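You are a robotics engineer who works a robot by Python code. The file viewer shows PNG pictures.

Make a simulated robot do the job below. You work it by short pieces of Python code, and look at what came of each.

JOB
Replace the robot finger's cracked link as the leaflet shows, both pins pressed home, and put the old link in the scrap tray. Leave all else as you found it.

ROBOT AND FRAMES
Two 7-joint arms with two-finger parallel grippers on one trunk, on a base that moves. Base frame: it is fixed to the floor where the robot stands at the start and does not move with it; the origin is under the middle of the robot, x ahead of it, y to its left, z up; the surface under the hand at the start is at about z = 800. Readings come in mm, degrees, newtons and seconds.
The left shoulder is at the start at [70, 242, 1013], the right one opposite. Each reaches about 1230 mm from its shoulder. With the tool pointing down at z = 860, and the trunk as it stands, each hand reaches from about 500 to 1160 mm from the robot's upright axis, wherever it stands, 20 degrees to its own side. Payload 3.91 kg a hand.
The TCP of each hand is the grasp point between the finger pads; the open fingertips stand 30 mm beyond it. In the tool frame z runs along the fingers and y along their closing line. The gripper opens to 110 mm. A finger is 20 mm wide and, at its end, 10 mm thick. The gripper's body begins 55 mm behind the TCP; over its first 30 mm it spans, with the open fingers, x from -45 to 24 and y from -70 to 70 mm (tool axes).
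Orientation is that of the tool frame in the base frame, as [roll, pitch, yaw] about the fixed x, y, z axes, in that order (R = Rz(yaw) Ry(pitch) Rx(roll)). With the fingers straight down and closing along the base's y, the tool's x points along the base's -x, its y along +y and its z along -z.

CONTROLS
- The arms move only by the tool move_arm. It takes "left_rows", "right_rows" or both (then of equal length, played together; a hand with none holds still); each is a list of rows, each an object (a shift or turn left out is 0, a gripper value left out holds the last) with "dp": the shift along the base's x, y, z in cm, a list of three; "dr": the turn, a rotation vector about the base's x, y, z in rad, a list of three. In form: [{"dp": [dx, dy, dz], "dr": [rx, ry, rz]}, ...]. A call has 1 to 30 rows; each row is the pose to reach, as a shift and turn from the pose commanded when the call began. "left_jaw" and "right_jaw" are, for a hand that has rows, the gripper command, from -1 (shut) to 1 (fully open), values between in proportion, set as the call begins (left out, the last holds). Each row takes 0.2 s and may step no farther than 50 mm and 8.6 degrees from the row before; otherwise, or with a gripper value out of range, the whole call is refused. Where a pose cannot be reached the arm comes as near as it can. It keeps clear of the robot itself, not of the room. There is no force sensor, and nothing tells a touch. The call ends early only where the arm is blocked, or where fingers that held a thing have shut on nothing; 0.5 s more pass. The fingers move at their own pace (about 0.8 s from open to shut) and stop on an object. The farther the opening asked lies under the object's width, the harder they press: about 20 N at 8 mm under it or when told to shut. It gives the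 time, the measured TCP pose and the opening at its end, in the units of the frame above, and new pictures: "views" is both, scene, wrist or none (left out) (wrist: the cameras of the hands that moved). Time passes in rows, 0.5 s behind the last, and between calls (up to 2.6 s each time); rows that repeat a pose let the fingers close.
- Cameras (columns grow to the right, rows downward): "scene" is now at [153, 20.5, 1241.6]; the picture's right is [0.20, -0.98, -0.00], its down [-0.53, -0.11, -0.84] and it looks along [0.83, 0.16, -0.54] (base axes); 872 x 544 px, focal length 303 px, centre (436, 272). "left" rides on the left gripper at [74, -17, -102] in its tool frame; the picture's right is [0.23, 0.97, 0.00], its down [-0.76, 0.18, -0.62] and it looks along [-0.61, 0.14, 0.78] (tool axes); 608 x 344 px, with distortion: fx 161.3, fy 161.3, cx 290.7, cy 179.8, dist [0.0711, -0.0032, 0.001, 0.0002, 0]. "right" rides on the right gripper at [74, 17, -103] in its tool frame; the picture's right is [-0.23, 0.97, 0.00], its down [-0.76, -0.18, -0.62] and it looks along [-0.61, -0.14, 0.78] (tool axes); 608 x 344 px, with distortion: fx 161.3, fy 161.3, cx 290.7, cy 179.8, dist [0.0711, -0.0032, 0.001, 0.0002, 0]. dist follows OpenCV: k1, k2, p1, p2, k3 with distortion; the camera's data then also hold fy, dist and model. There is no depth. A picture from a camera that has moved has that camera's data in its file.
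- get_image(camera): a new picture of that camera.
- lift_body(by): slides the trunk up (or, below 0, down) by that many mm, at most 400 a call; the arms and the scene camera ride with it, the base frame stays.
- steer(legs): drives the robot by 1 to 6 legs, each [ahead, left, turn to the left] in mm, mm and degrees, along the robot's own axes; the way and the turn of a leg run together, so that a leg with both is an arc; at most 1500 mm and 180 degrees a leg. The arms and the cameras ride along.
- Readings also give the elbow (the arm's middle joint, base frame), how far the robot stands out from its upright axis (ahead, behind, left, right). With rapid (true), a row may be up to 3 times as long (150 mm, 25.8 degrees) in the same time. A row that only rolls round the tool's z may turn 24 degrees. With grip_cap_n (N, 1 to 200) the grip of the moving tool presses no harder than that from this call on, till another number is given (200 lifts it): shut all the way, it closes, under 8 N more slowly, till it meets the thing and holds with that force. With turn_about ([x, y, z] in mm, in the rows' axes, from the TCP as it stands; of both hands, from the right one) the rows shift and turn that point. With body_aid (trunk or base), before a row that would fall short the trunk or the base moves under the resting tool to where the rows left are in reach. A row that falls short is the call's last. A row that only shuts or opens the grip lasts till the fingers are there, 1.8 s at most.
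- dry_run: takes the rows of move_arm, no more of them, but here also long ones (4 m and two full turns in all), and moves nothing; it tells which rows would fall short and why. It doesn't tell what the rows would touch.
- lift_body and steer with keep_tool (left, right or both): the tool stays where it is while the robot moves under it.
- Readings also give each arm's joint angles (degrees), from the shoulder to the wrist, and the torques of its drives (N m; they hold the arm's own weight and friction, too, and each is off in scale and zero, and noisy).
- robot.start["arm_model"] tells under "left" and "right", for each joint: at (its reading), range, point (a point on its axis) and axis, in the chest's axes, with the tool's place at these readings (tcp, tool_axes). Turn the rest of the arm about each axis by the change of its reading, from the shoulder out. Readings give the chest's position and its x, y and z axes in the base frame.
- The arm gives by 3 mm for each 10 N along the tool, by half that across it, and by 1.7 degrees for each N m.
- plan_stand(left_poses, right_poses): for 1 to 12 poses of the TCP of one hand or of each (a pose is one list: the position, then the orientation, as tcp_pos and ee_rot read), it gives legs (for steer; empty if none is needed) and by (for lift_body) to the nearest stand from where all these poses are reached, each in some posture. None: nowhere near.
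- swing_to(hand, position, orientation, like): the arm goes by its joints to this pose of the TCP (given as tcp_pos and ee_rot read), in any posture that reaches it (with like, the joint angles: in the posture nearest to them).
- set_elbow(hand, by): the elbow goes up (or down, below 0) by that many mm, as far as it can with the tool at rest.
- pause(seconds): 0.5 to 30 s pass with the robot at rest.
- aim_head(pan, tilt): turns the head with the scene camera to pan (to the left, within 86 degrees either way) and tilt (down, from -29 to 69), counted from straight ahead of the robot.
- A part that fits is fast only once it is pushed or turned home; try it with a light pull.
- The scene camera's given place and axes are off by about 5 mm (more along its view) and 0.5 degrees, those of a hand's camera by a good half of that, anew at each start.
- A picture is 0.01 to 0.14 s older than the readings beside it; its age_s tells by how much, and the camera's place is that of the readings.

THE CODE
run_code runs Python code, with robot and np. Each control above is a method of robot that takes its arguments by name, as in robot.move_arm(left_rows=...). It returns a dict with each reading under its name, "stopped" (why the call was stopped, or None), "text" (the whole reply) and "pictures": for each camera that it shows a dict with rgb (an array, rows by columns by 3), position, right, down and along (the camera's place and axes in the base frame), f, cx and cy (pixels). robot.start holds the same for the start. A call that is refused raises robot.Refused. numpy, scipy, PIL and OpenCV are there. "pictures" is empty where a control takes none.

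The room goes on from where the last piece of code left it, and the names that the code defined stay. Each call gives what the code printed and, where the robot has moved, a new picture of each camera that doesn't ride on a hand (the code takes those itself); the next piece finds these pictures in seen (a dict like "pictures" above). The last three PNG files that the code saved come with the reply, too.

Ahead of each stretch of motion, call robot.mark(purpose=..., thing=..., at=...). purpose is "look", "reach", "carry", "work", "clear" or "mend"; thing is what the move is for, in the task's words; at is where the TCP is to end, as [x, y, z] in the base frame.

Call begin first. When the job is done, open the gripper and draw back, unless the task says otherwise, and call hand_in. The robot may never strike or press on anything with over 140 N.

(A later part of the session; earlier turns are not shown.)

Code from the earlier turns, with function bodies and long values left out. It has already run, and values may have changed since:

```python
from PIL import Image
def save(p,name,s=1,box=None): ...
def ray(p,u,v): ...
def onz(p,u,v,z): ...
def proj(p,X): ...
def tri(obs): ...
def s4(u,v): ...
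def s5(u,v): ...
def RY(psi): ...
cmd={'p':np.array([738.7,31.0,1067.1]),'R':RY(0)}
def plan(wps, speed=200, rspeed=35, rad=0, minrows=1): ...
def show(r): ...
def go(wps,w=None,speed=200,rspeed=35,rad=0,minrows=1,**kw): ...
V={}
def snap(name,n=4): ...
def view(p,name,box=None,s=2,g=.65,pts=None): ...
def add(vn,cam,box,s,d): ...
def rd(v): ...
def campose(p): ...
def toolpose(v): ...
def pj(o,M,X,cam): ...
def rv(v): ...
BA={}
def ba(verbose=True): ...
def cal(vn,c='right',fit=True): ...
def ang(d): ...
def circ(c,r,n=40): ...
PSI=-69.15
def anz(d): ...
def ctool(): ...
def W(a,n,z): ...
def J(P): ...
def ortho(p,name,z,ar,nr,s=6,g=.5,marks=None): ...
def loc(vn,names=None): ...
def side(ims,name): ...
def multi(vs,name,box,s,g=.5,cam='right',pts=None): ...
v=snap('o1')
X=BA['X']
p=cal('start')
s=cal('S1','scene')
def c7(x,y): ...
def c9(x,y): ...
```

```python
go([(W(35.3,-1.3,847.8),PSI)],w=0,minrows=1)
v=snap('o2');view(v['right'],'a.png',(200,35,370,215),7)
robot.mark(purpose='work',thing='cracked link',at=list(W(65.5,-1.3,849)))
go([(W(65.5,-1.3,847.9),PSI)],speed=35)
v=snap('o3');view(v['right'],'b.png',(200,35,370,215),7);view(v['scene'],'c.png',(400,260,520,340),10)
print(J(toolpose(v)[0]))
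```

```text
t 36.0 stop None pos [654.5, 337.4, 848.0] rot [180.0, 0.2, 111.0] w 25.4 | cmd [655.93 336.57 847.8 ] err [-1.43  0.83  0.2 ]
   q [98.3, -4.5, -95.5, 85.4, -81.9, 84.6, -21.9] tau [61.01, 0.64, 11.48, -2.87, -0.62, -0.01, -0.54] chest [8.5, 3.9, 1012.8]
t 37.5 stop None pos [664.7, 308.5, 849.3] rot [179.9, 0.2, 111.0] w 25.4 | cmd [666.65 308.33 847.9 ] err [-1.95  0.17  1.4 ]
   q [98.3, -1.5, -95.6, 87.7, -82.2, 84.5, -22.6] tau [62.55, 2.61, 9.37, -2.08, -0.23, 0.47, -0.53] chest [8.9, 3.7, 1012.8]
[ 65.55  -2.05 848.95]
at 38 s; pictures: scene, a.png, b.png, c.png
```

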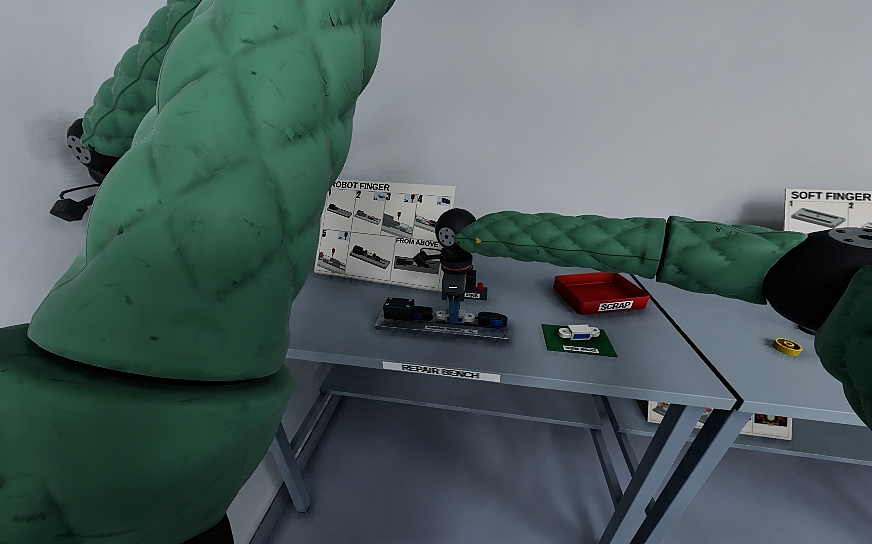

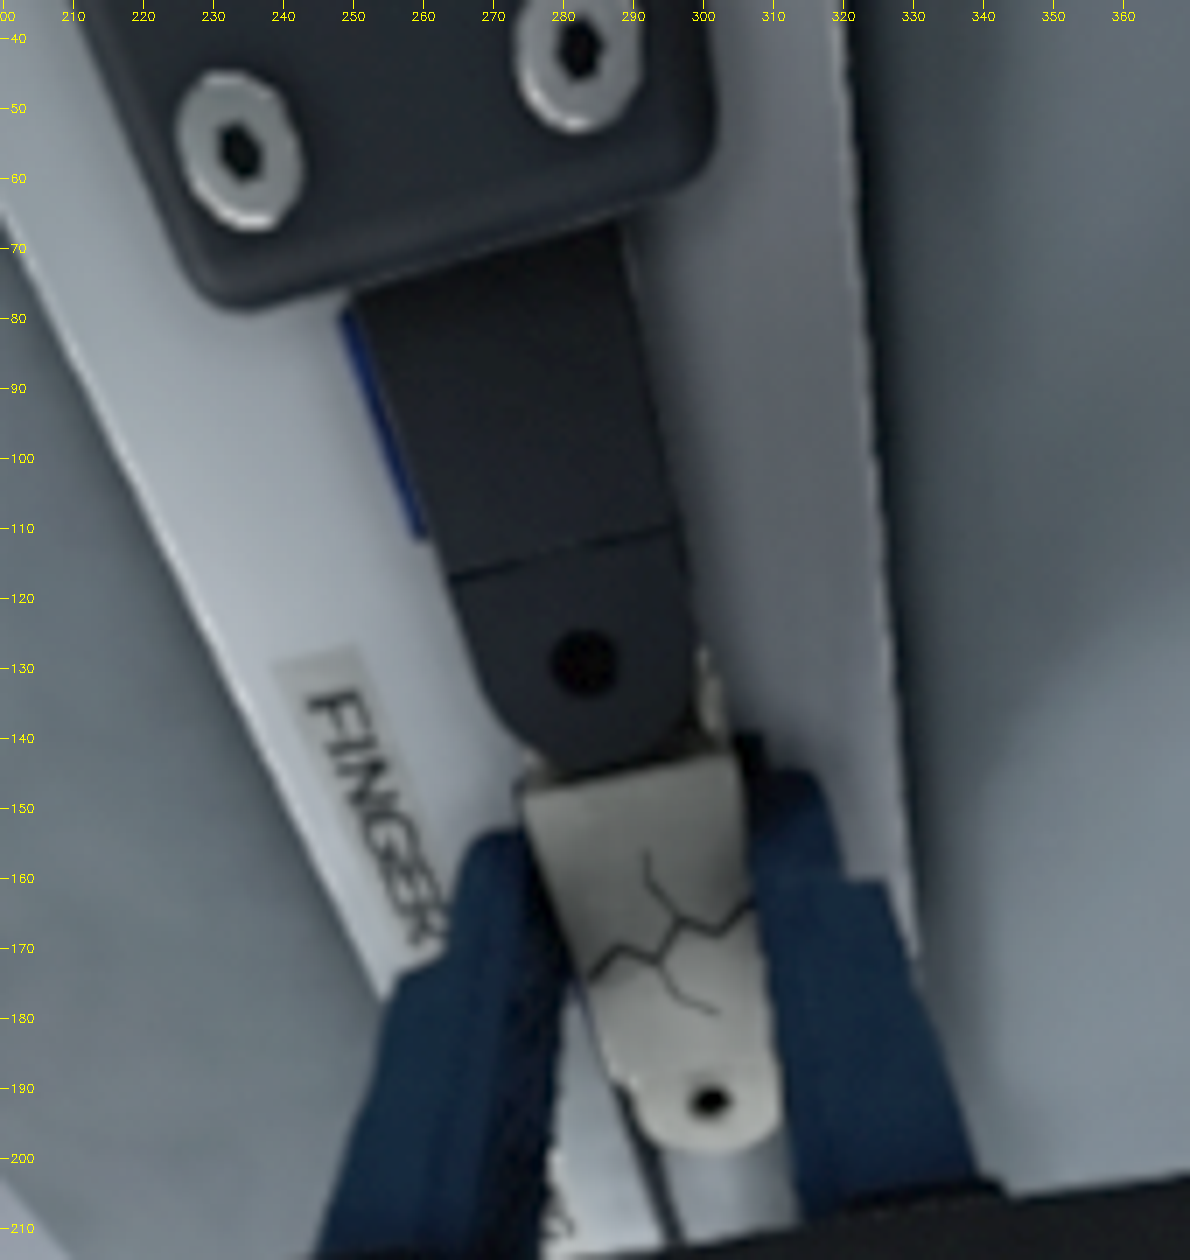

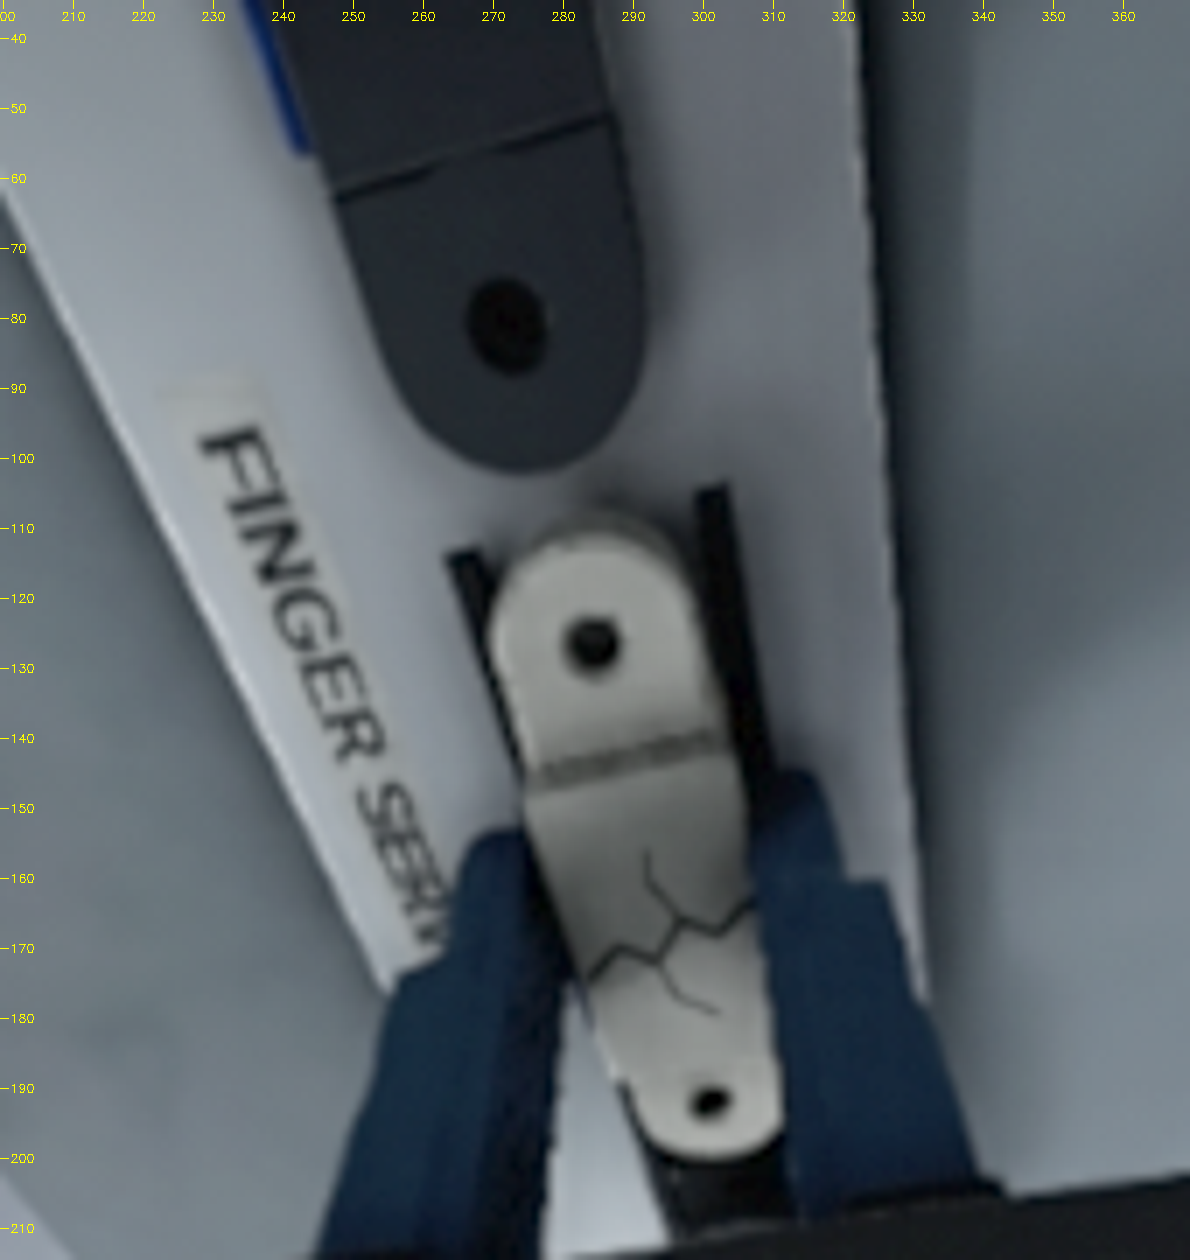

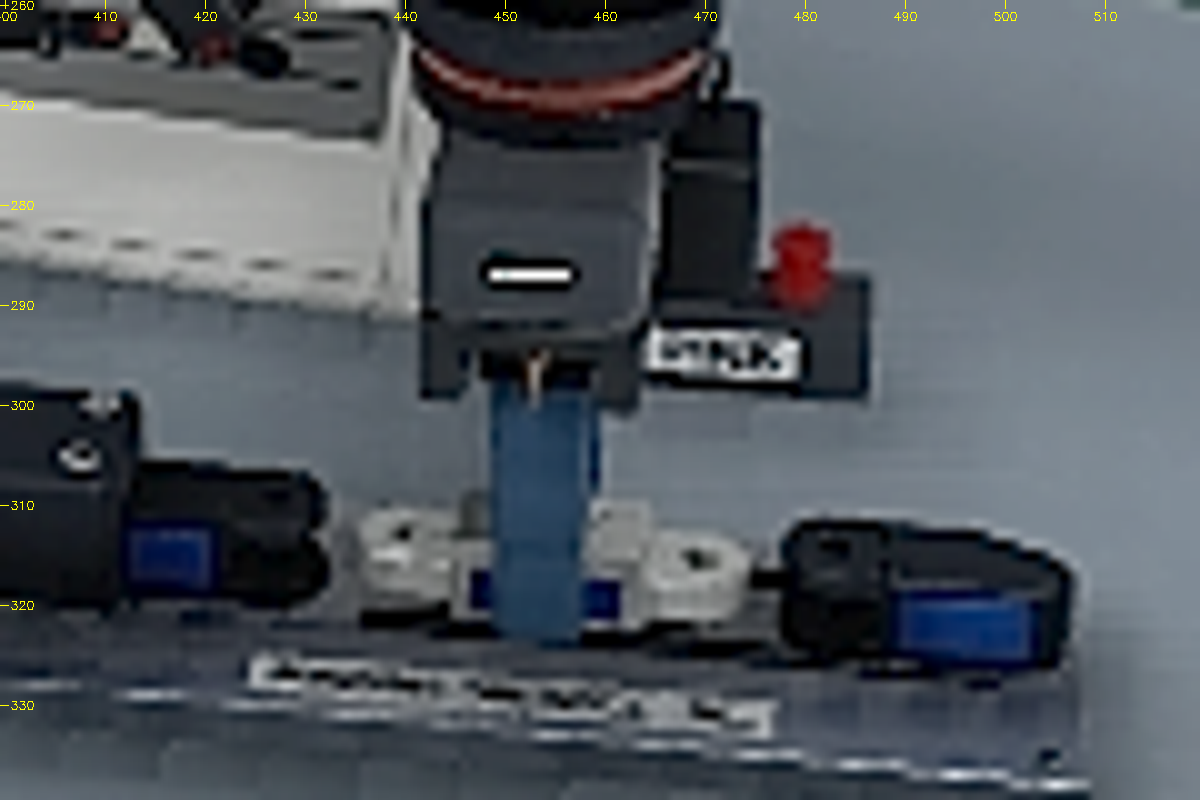

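```python
wp=[(W(65.5,-1.3,908),PSI),([958,26,908],-57),([958,26,842.5],-57)]
print(robot.dry_run(right_rows=plan(wp,170,rad=26)[0])['text'])
robot.mark(purpose='carry',thing='cracked link',at=[958,26,843])
go(wp,speed=160,rad=26)
v=snap('o4');view(v['right'],'a.png');view(v['scene'],'c.png',(520,240,680,370),7)
print(toolpose(v)[0])
```

```text
every row is in reach
t 41.4 stop None pos [956.5, 24.8, 843.9] rot [-179.9, 0.2, 123.1] w 25.4 | cmd [958.   26.  842.5] err [-1.5 -1.2  1.4]
   q [95.6, 14.1, -96.7, 65.2, -83.5, 87.2, -72.4] tau [76.0, -1.23, 10.57, -2.07, -0.63, 0.3, -0.36] chest [10.4, 2.0, 1011.9]
[957.57  25.69 843.24]
at 41 s; pictures: scene, a.png, c.png
```

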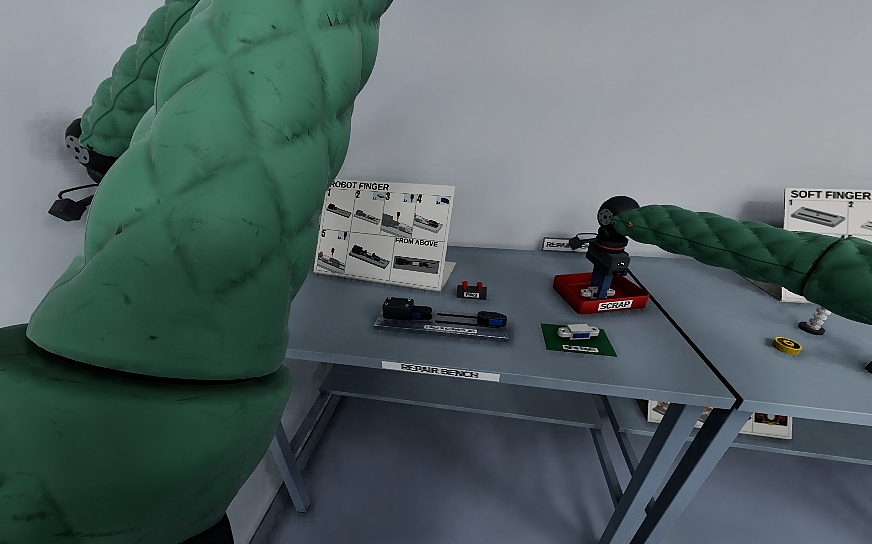

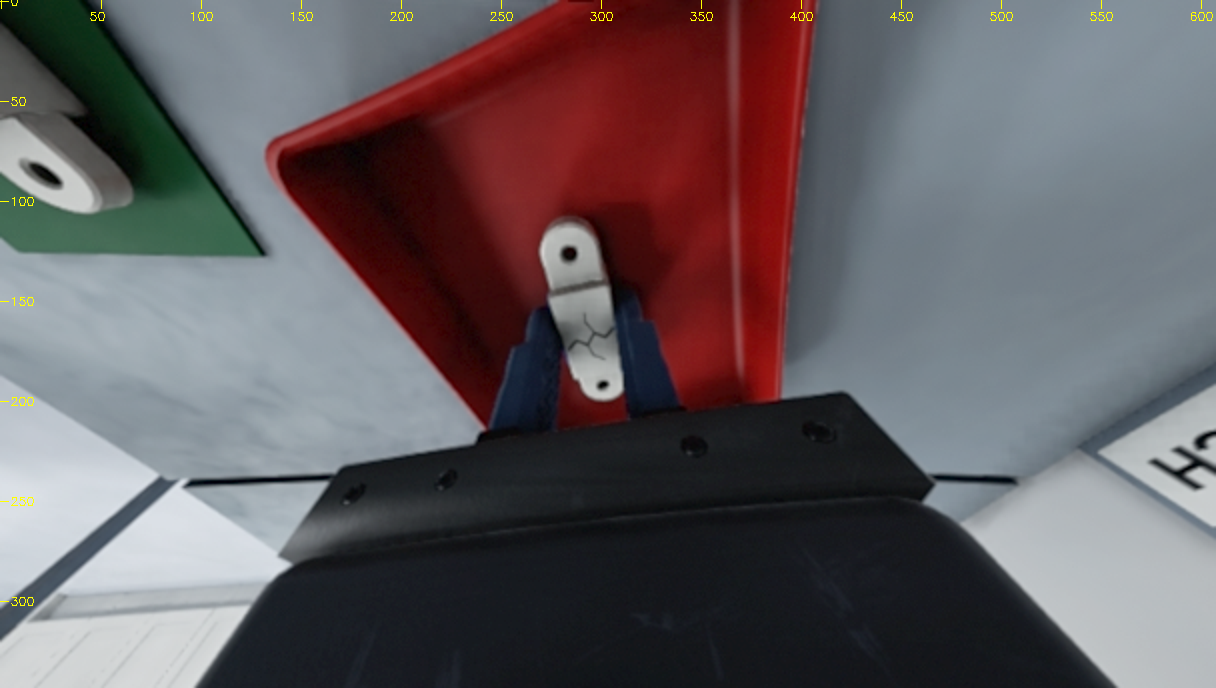

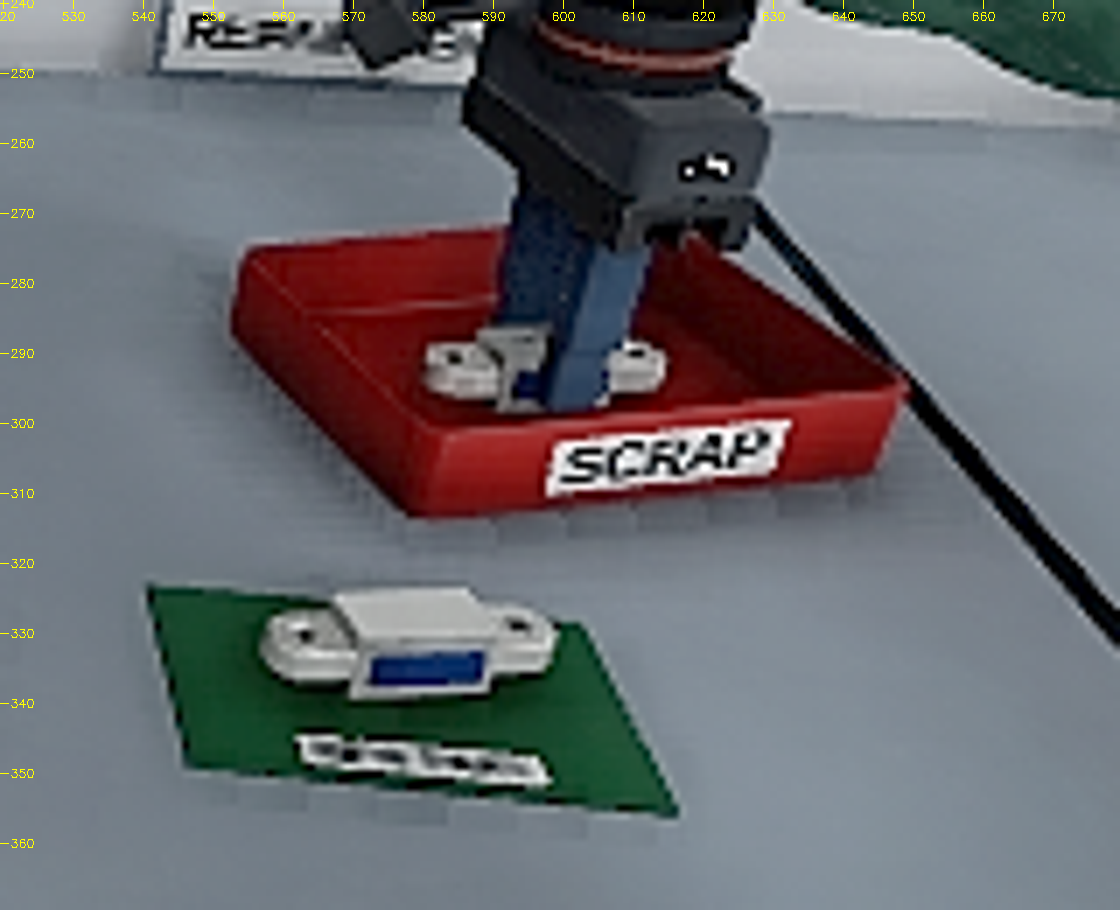

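```python
print(tri([(cal('start'),*c7(631,544)),(cal('o4'),41/2-.25,173/2-.25)]))
robot.mark(purpose='clear',thing='cracked link',at=[958,26,895])
go([([958,26,841.8],-57)],w=44)
robot.mark(purpose='reach',thing='new link',at=[759,46,839.5])
go([([958,26,900],-57),([759.5,46,900],-57),([759.5,46,846],-57)],speed=150,rad=24)
v=snap('n1');view(v['right'],'a.png');view(v['right'],'b.png',(240,85,360,215),9,g=.8);view(v['scene'],'c.png',(520,240,680,370),7)
print(toolpose(v)[0])
```

```text
(array([779.2 ,  17.01, 818.32]), [0.1, 0.1])
t 41.9 stop None pos [956.0, 25.9, 842.4] rot [-179.8, -0.2, 123.2] w 43.4 | cmd [958.   26.  841.8] err [-2.  -0.1  0.6]
   q [95.4, 14.0, -96.5, 64.9, -83.2, 87.3, -72.6] tau [76.02, -0.74, 10.52, -2.08, -0.55, 0.27, -0.43] chest [10.4, 2.0, 1011.9]
t 44.6 stop None pos [756.7, 47.2, 846.1] rot [-179.9, 0.1, 123.1] w 43.4 | cmd [759.5  46.  846. ] err [-2.8  1.2  0.1]
   q [97.3, 23.5, -96.0, 98.2, -84.3, 85.8, -48.9] tau [65.98, -0.92, 11.97, -2.52, -0.57, 0.07, -0.53] chest [9.2, 1.4, 1012.7]
[759.72  46.78 846.79]
at 45 s; pictures: scene, a.png, b.png, c.png
```

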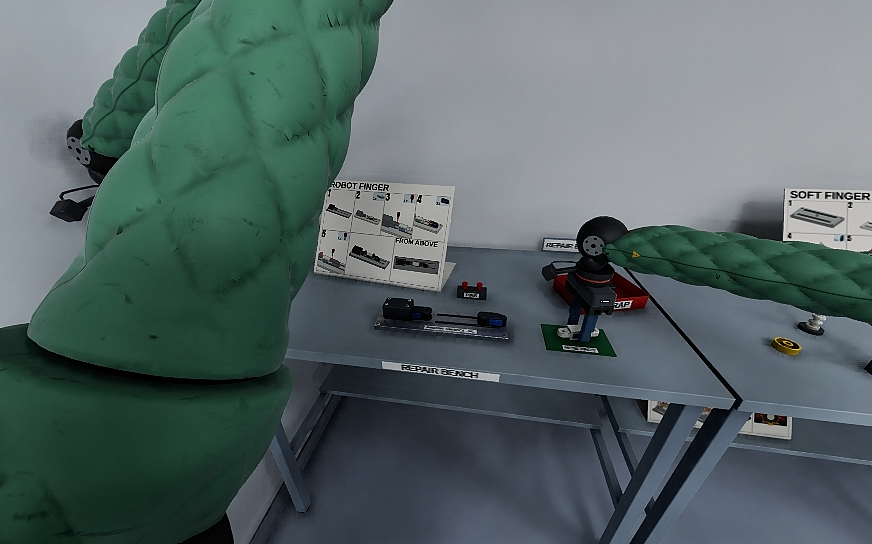

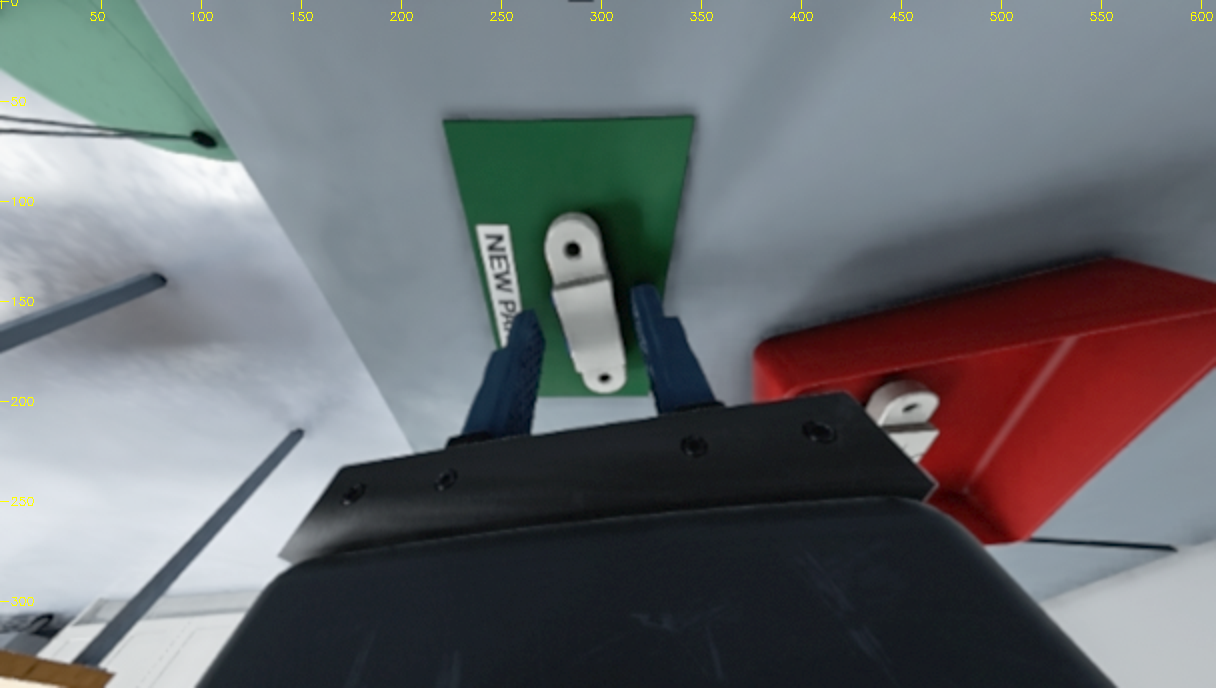

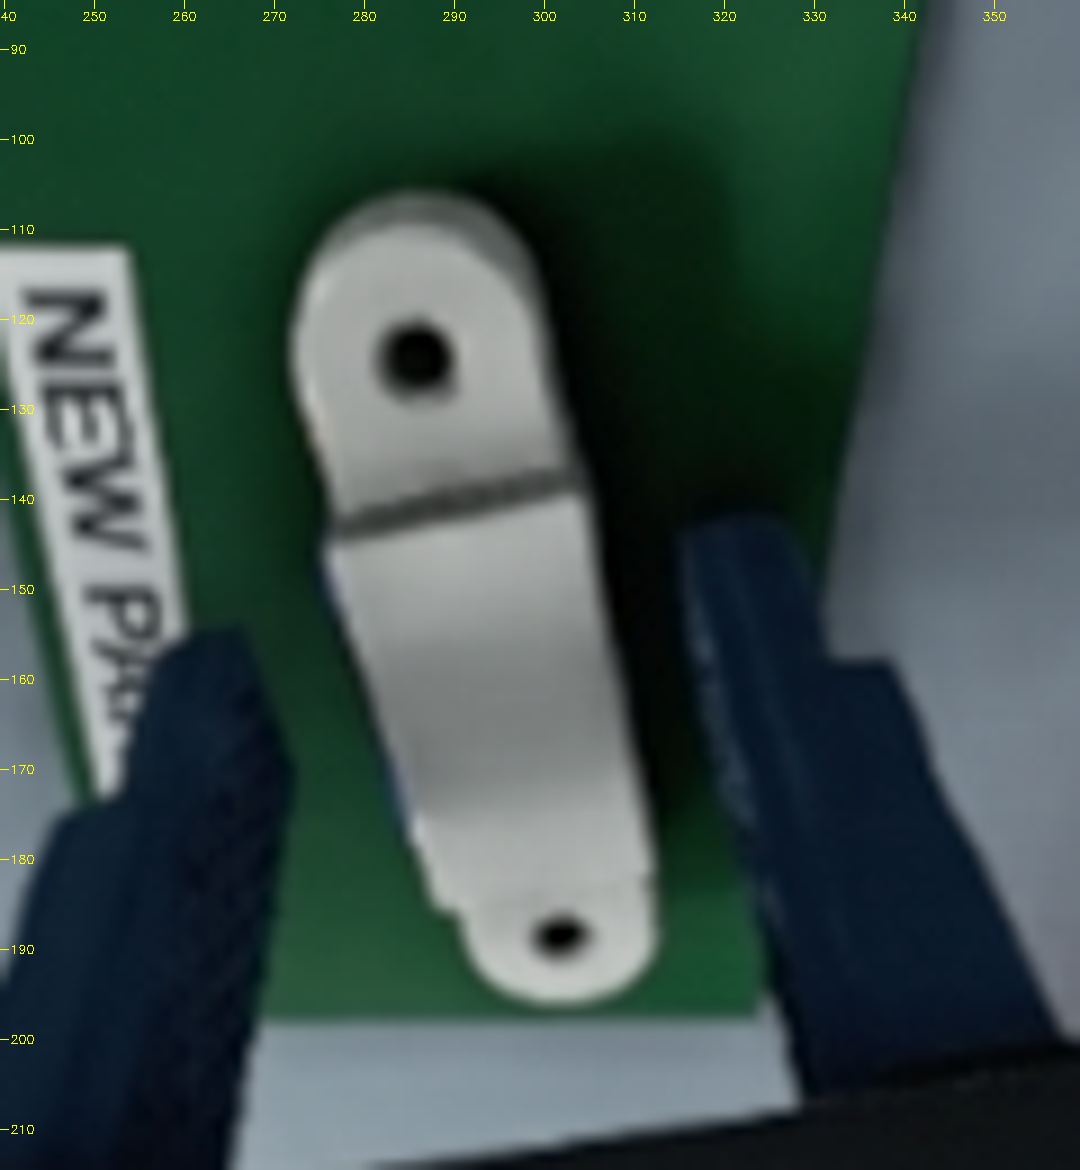

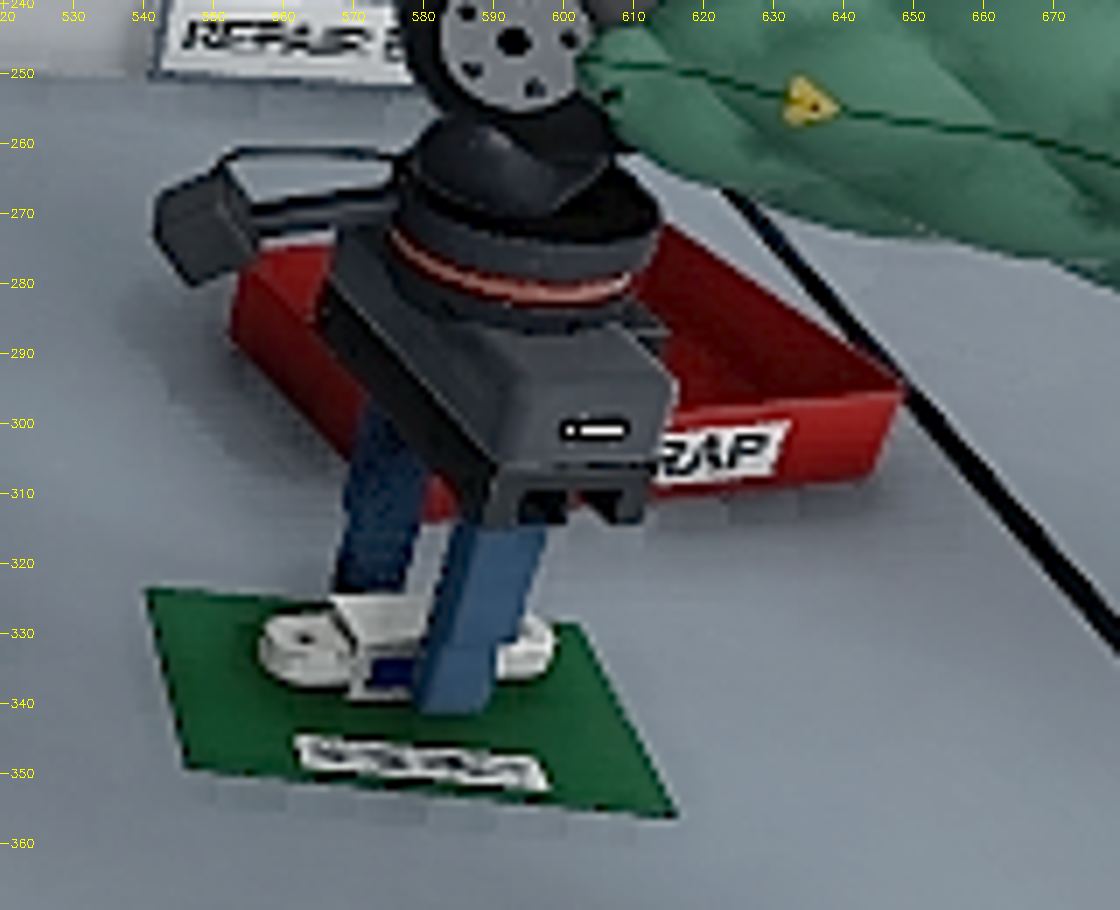

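```python
def px(box,s,x,y): return (box[0]+(x+.5)/s-.5,box[1]+(y+.5)/s-.5)
def dark(p,uv,r=5):
    g=p['rgb'].astype(float).mean(2);u,v=uv
    for it in range(4):
        yy,xx=np.mgrid[int(v)-r-2:int(v)+r+4,int(u)-r-2:int(u)+r+4];d=np.hypot(xx-u,yy-v);G=g[yy,xx]
        bg=np.median(G[(d>r-.5)&(d<r+1)]);lo=G[d<r].min();w=np.clip((bg-G)/(bg-lo)-.2,0,.6)*(d<r)
        u,v=(w*xx).sum()/w.sum(),(w*yy).sum()/w.sum()
    return np.array([u,v])
def linkpose(vn,a,b):
    a=dark(V[vn]['right'],a,6);b=dark(V[vn]['right'],b,5);c=ctool()
    L=np.linalg.norm(onz(c,*a,20)-onz(c,*b,20));z=BA['hp'][2]+(20-BA['hp'][2])*70/L
    P1,P2=onz(c,*a,z),onz(c,*b,z);print(vn,a,b,P1,P2,'mid',(P1+P2)/2,'yaw',ang(P1-P2).round(2));return P1,P2
linkpose('o3',px((200,35),7,593,646),px((200,35),7,709,1102))
linkpose('o4',px((200,35),7,593,646),px((200,35),7,709,1102))
linkpose('n1',px((240,85),9,416,358),px((240,85),9,561,935))
add('o2','right',(200,35),7,dict(bs1=(240,150),bs2=(578,47),H1=(584,662)))
loc('o2')
add('o3','right',(200,35),7,dict(H1=(507,326)))
loc('o3');
```

```text
o3 [284.24 126.91] [300.9  191.92] [33.73  0.95 21.52] [-36.27   0.69  21.52] mid [-1.27  0.82 21.52] yaw 0.21
o4 [284.07 126.71] [300.91 192.07] [34.15  0.94 20.84] [-35.85   0.74  20.84] mid [-0.85  0.84 20.84] yaw 0.16
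n1 [285.81 124.61] [301.79 188.56] [33.3   1.93 26.95] [-36.7    1.82  26.95] mid [-1.7   1.87 26.95] yaw 0.09
o2 tcp [ 35.67  -1.15 848.79] cmd [ 35.3  -1.3 847.8] e [ 0.97 -0.39  0.26  0.    0.   -0.  ] res {'bs1': 0.2, 'bs2': 0.1, 'H1': 0.1}
   tool z [0.2  0.11] yaw vs jig 0.13
o3 tcp [ 65.33  -1.96 848.92] cmd [ 65.5  -1.3 847.9] e [ 0.01  0.23 -0.03  0.   -0.   -0.  ] res {'H1': 0.0}
   tool z [0.17 0.22] yaw vs jig 0.26
at 45 s; pictures: none, as the robot has not moved
```

```python
Rm=cmd['R'].as_matrix()
go([(cmd['p']+Rm@[-.7,.9,6.9],-57)],w=33,speed=30)
r=go([(cmd['p'],-57)],w=0)
v=snap('n2');linkpose('n2',(284.2,126.9),(300.9,191.9));print(toolpose(v)[0])
if 23<r['right_gripper_width']<28:
    robot.mark(purpose='carry',thing='new link',at=list(W(65.5,-1.3,849)))
    go([([*cmd['p'][:2],898],-57),(W(65.5,-.8,898),PSI),(W(65.5,-.8,880),PSI)],speed=150,rad=18)
    v=snap('n3');view(v['right'],'a.png',(200,10,370,215),6);view(v['right'],'b.png');view(v['scene'],'c.png',(400,260,520,340),10)
    print(J(toolpose(v)[0]));linkpose('n3',(284.2,126.9),(300.9,191.9))
```

```text
t 45.2 stop None pos [758.5, 45.6, 839.1] rot [-179.8, 0.1, 123.1] w 32.5 | cmd [760.64  45.9  839.1 ] err [-2.14 -0.3   0.  ]
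   q [96.9, 23.5, -96.3, 98.1, -84.6, 85.6, -49.0] tau [66.15, -1.53, 13.67, -0.61, -0.64, 0.1, -0.28] chest [9.3, 1.4, 1012.7]
t 46.2 stop None pos [759.8, 45.3, 839.7] rot [-179.8, 0.2, 123.1] w 25.3 | cmd [760.64  45.9  839.1 ] err [-0.84 -0.6   0.6 ]
   q [96.9, 23.4, -96.3, 98.0, -84.5, 85.7, -49.0] tau [66.05, -1.58, 13.32, -2.23, -0.45, 0.26, -0.39] chest [9.2, 1.4, 1012.7]
n2 [283.75 125.71] [300.8  191.68] [35.09  0.95 20.45] [-34.91   0.79  20.45] mid [ 0.09  0.87 20.45] yaw 0.14
[759.95  45.12 840.08]
t 49.3 stop None pos [667.6, 308.3, 881.6] rot [180.0, 0.0, 110.8] w 25.3 | cmd [667.12 308.51 880.  ] err [ 0.48 -0.21  1.6 ]
   q [100.2, -1.3, -94.1, 87.2, -80.0, 86.1, -23.1] tau [64.43, 2.12, 12.97, -3.23, -0.48, 0.35, -0.47] chest [9.2, 3.4, 1012.0]
[ 66.63  -0.86 882.38]
n3 [283.75 126.54] [300.75 191.7 ] [34.11  0.66 21.5 ] [-35.89   0.6   21.5 ] mid [-0.89  0.63 21.5 ] yaw 0.05
at 49 s; pictures: scene, a.png, b.png, c.png
```

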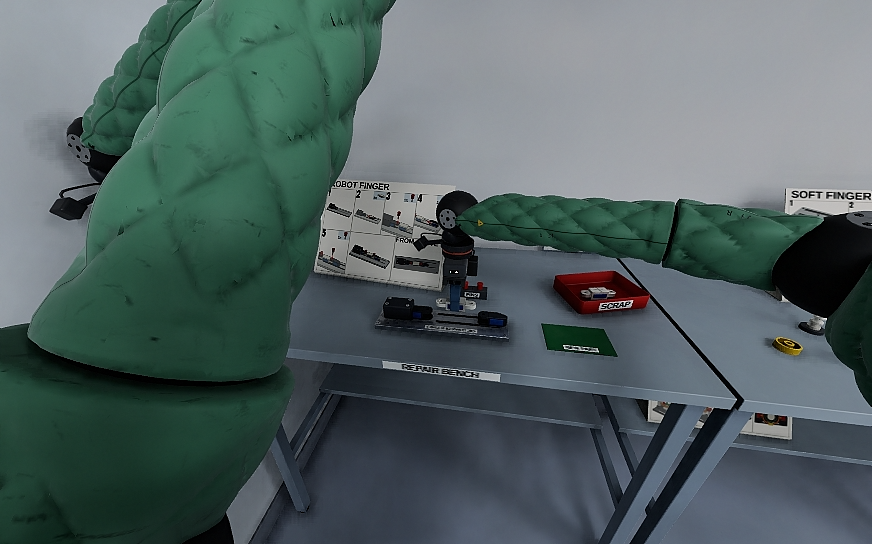

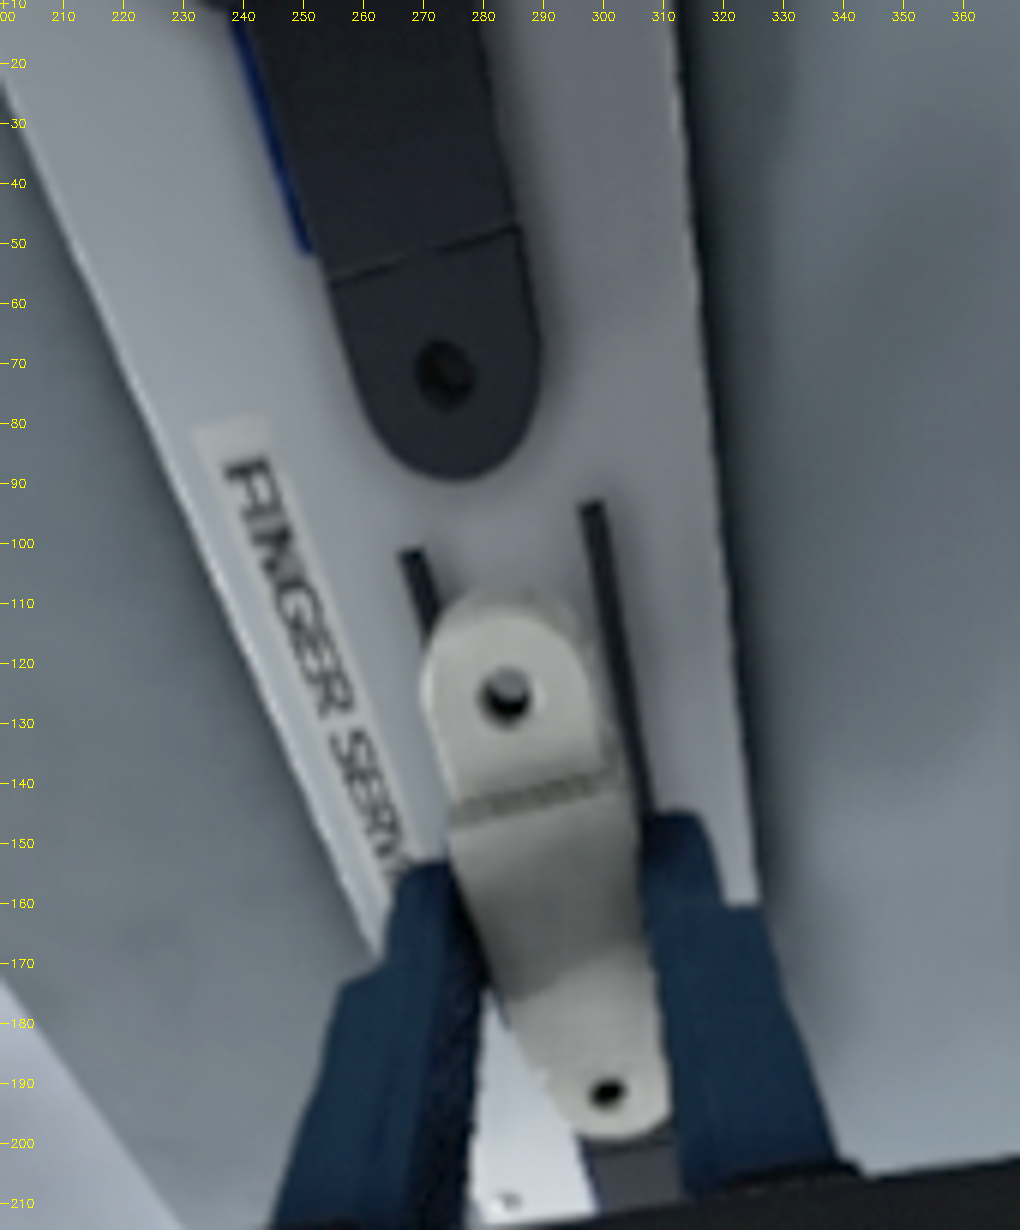

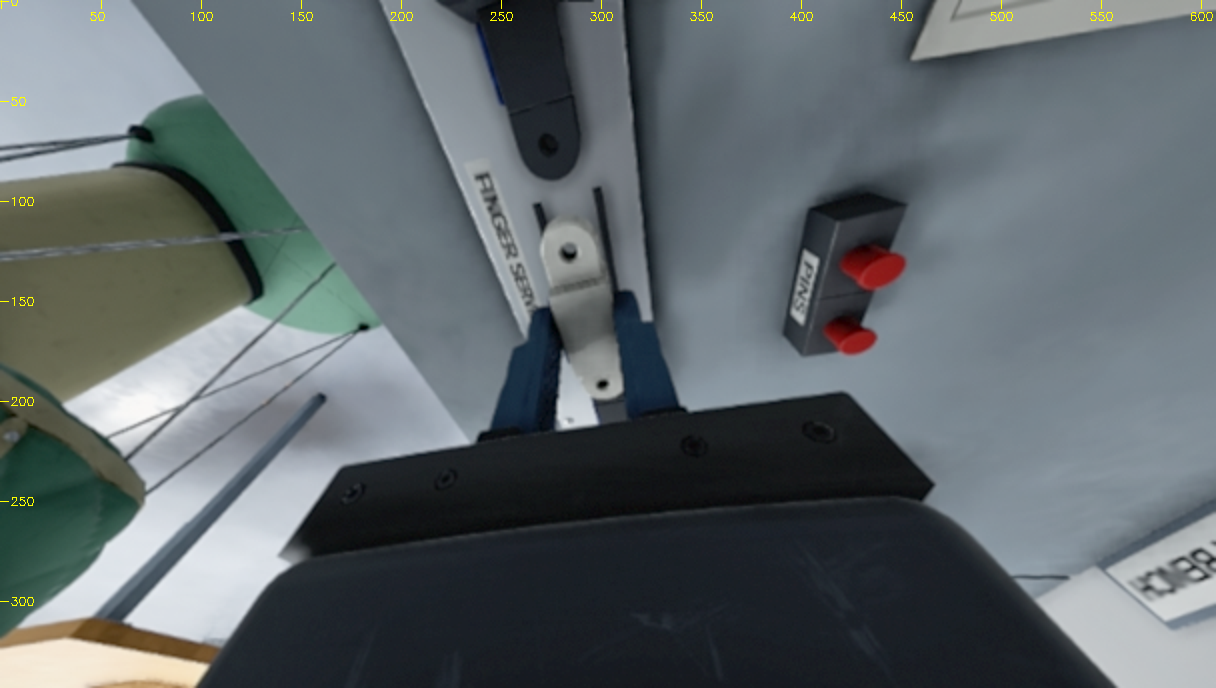

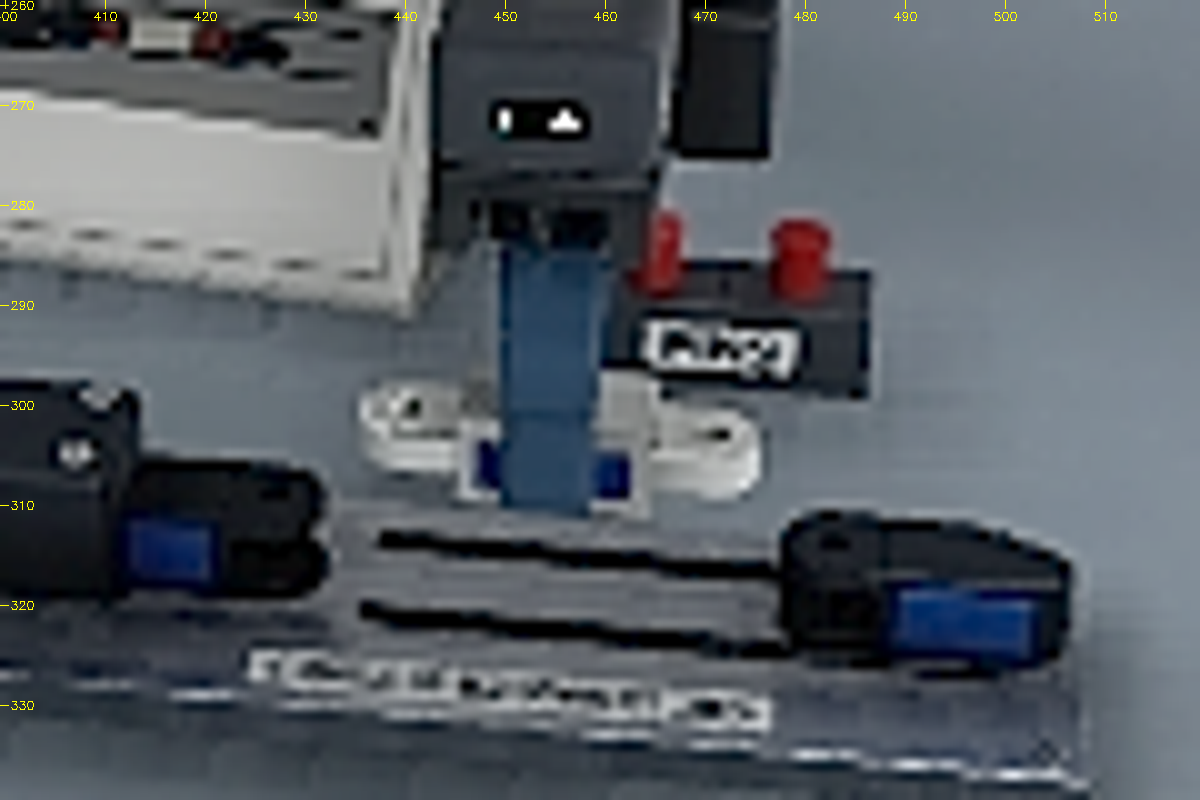

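```python
add('n3','right',(200,10),6,dict(H1=(445,375),scF=(509,1200)))
add('n3','right',(0,0),2,dict(hd1=(907,204),hdb1=(808,208),hdb2=(783,333),hd3=(803,355)))
t,R=loc('n3')
p=cal('n3');print(J(onz(p,*px((200,10),6,411,551),813.5)),J(onz(p,*px((200,10),6,592,503),813.5)))
p=cal('o3');print(J(onz(p,*px((200,35),7,461,553),813.5)),J(onz(p,*px((200,35),7,712,487),813.5)))
Image.fromarray(np.vstack([ortho(cal('n3'),None,813.5,(-30,130),(-25,25),8),ortho(cal('o3'),None,813.5,(-30,130),(-25,25),8),ortho(cal('t4'),None,813.5,(40,200),(-25,25),8)])).save('a.png')
```

```text
n3 tcp [ 66.65  -0.88 882.66] cmd [ 65.5  -0.8 880. ] e [-0.01 -0.02  0.29  0.01 -0.02 -0.1 ] res {'scF': 0.1, 'hd1': 0.4, 'hd3': 0.5, 'hdb1': 0.4, 'hdb2': 0.4, 'H1': 0.2}
   tool z [ 0.04 -0.02] yaw vs jig 0.02
[ 22.73 -15.11 813.5 ] [ 22.59  14.57 813.5 ]
[ 22.82 -14.98 813.5 ] [ 22.34  14.62 813.5 ]
at 49 s; pictures: a.png
```

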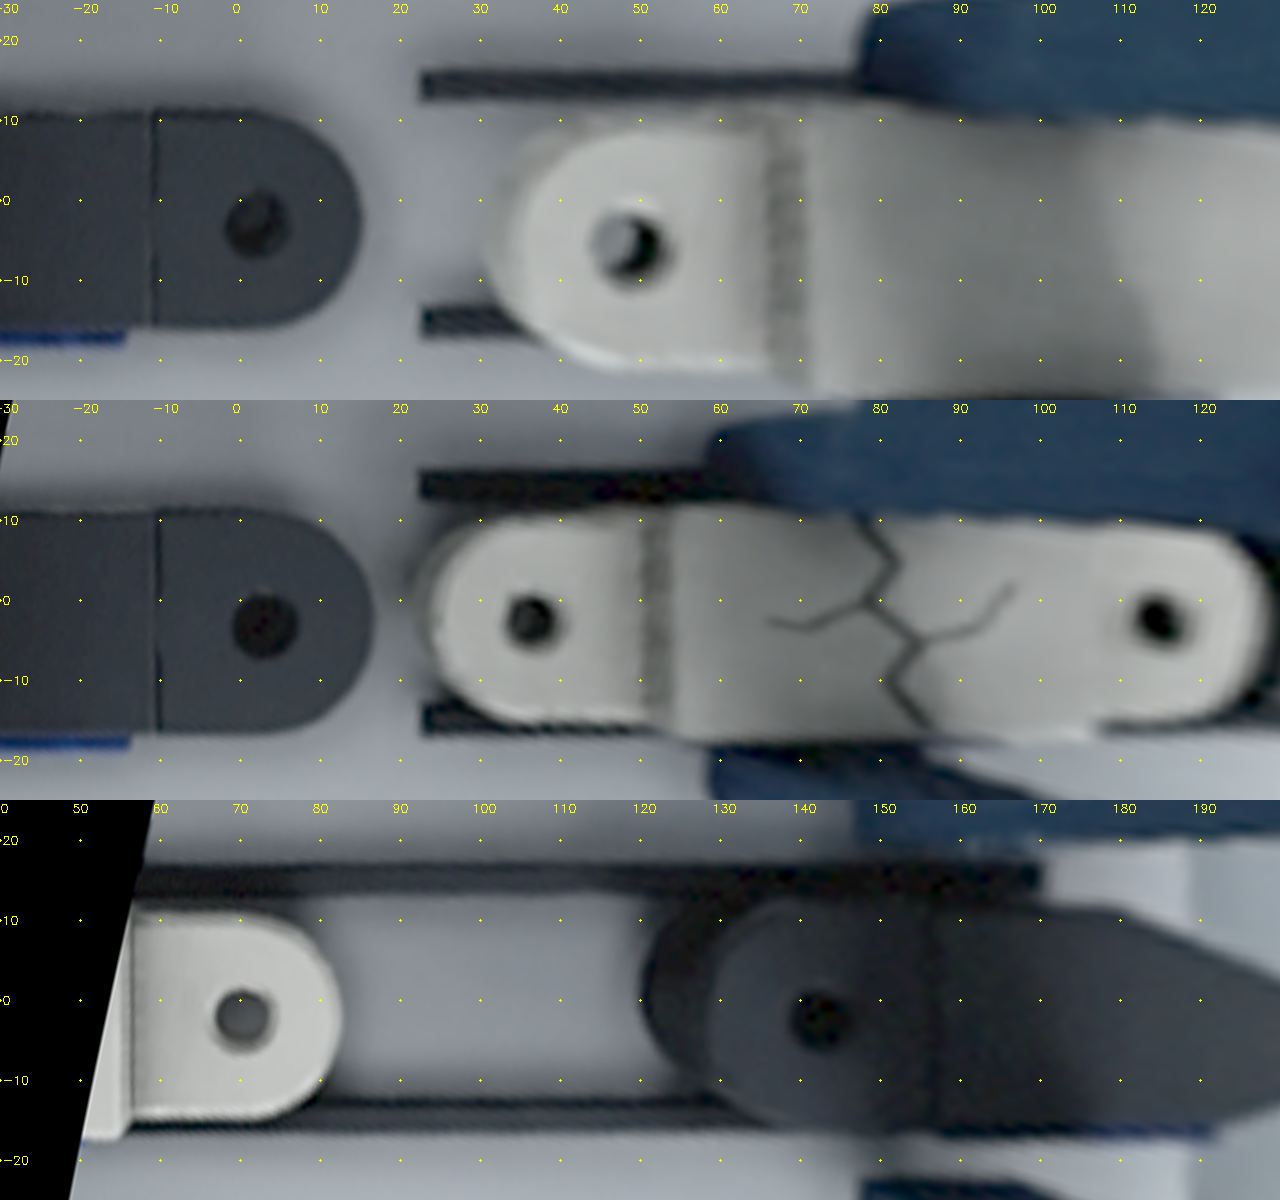

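```python
go([(W(65,-.9,847.2),PSI)],speed=35)
v=snap('n4');view(v['right'],'a.png',(200,35,370,215),7);view(v['right'],'b.png');multi(['o3','n4'],'c.png',(415,295,485,335),10,cam='scene')
print(J(toolpose(v)[0]));linkpose('n4',(284.2,126.9),(300.9,191.9));
```

```text
t 50.8 stop None pos [666.9, 308.2, 847.8] rot [-179.9, 0.1, 110.9] w 25.3 | cmd [666.85 308.94 847.2 ] err [ 0.05 -0.74  0.6 ]
   q [98.4, -1.5, -95.6, 87.5, -81.8, 84.4, -22.8] tau [64.16, 0.75, 11.53, -3.25, -0.53, 0.07, -0.42] chest [8.9, 3.7, 1012.0]
[ 66.74  -1.7  848.57]
n4 [283.87 126.01] [300.8  191.67] [34.69  0.92 20.89] [-35.31   0.73  20.89] mid [-0.31  0.83 20.89] yaw 0.15
at 51 s; pictures: scene, a.png, b.png, c.png
```

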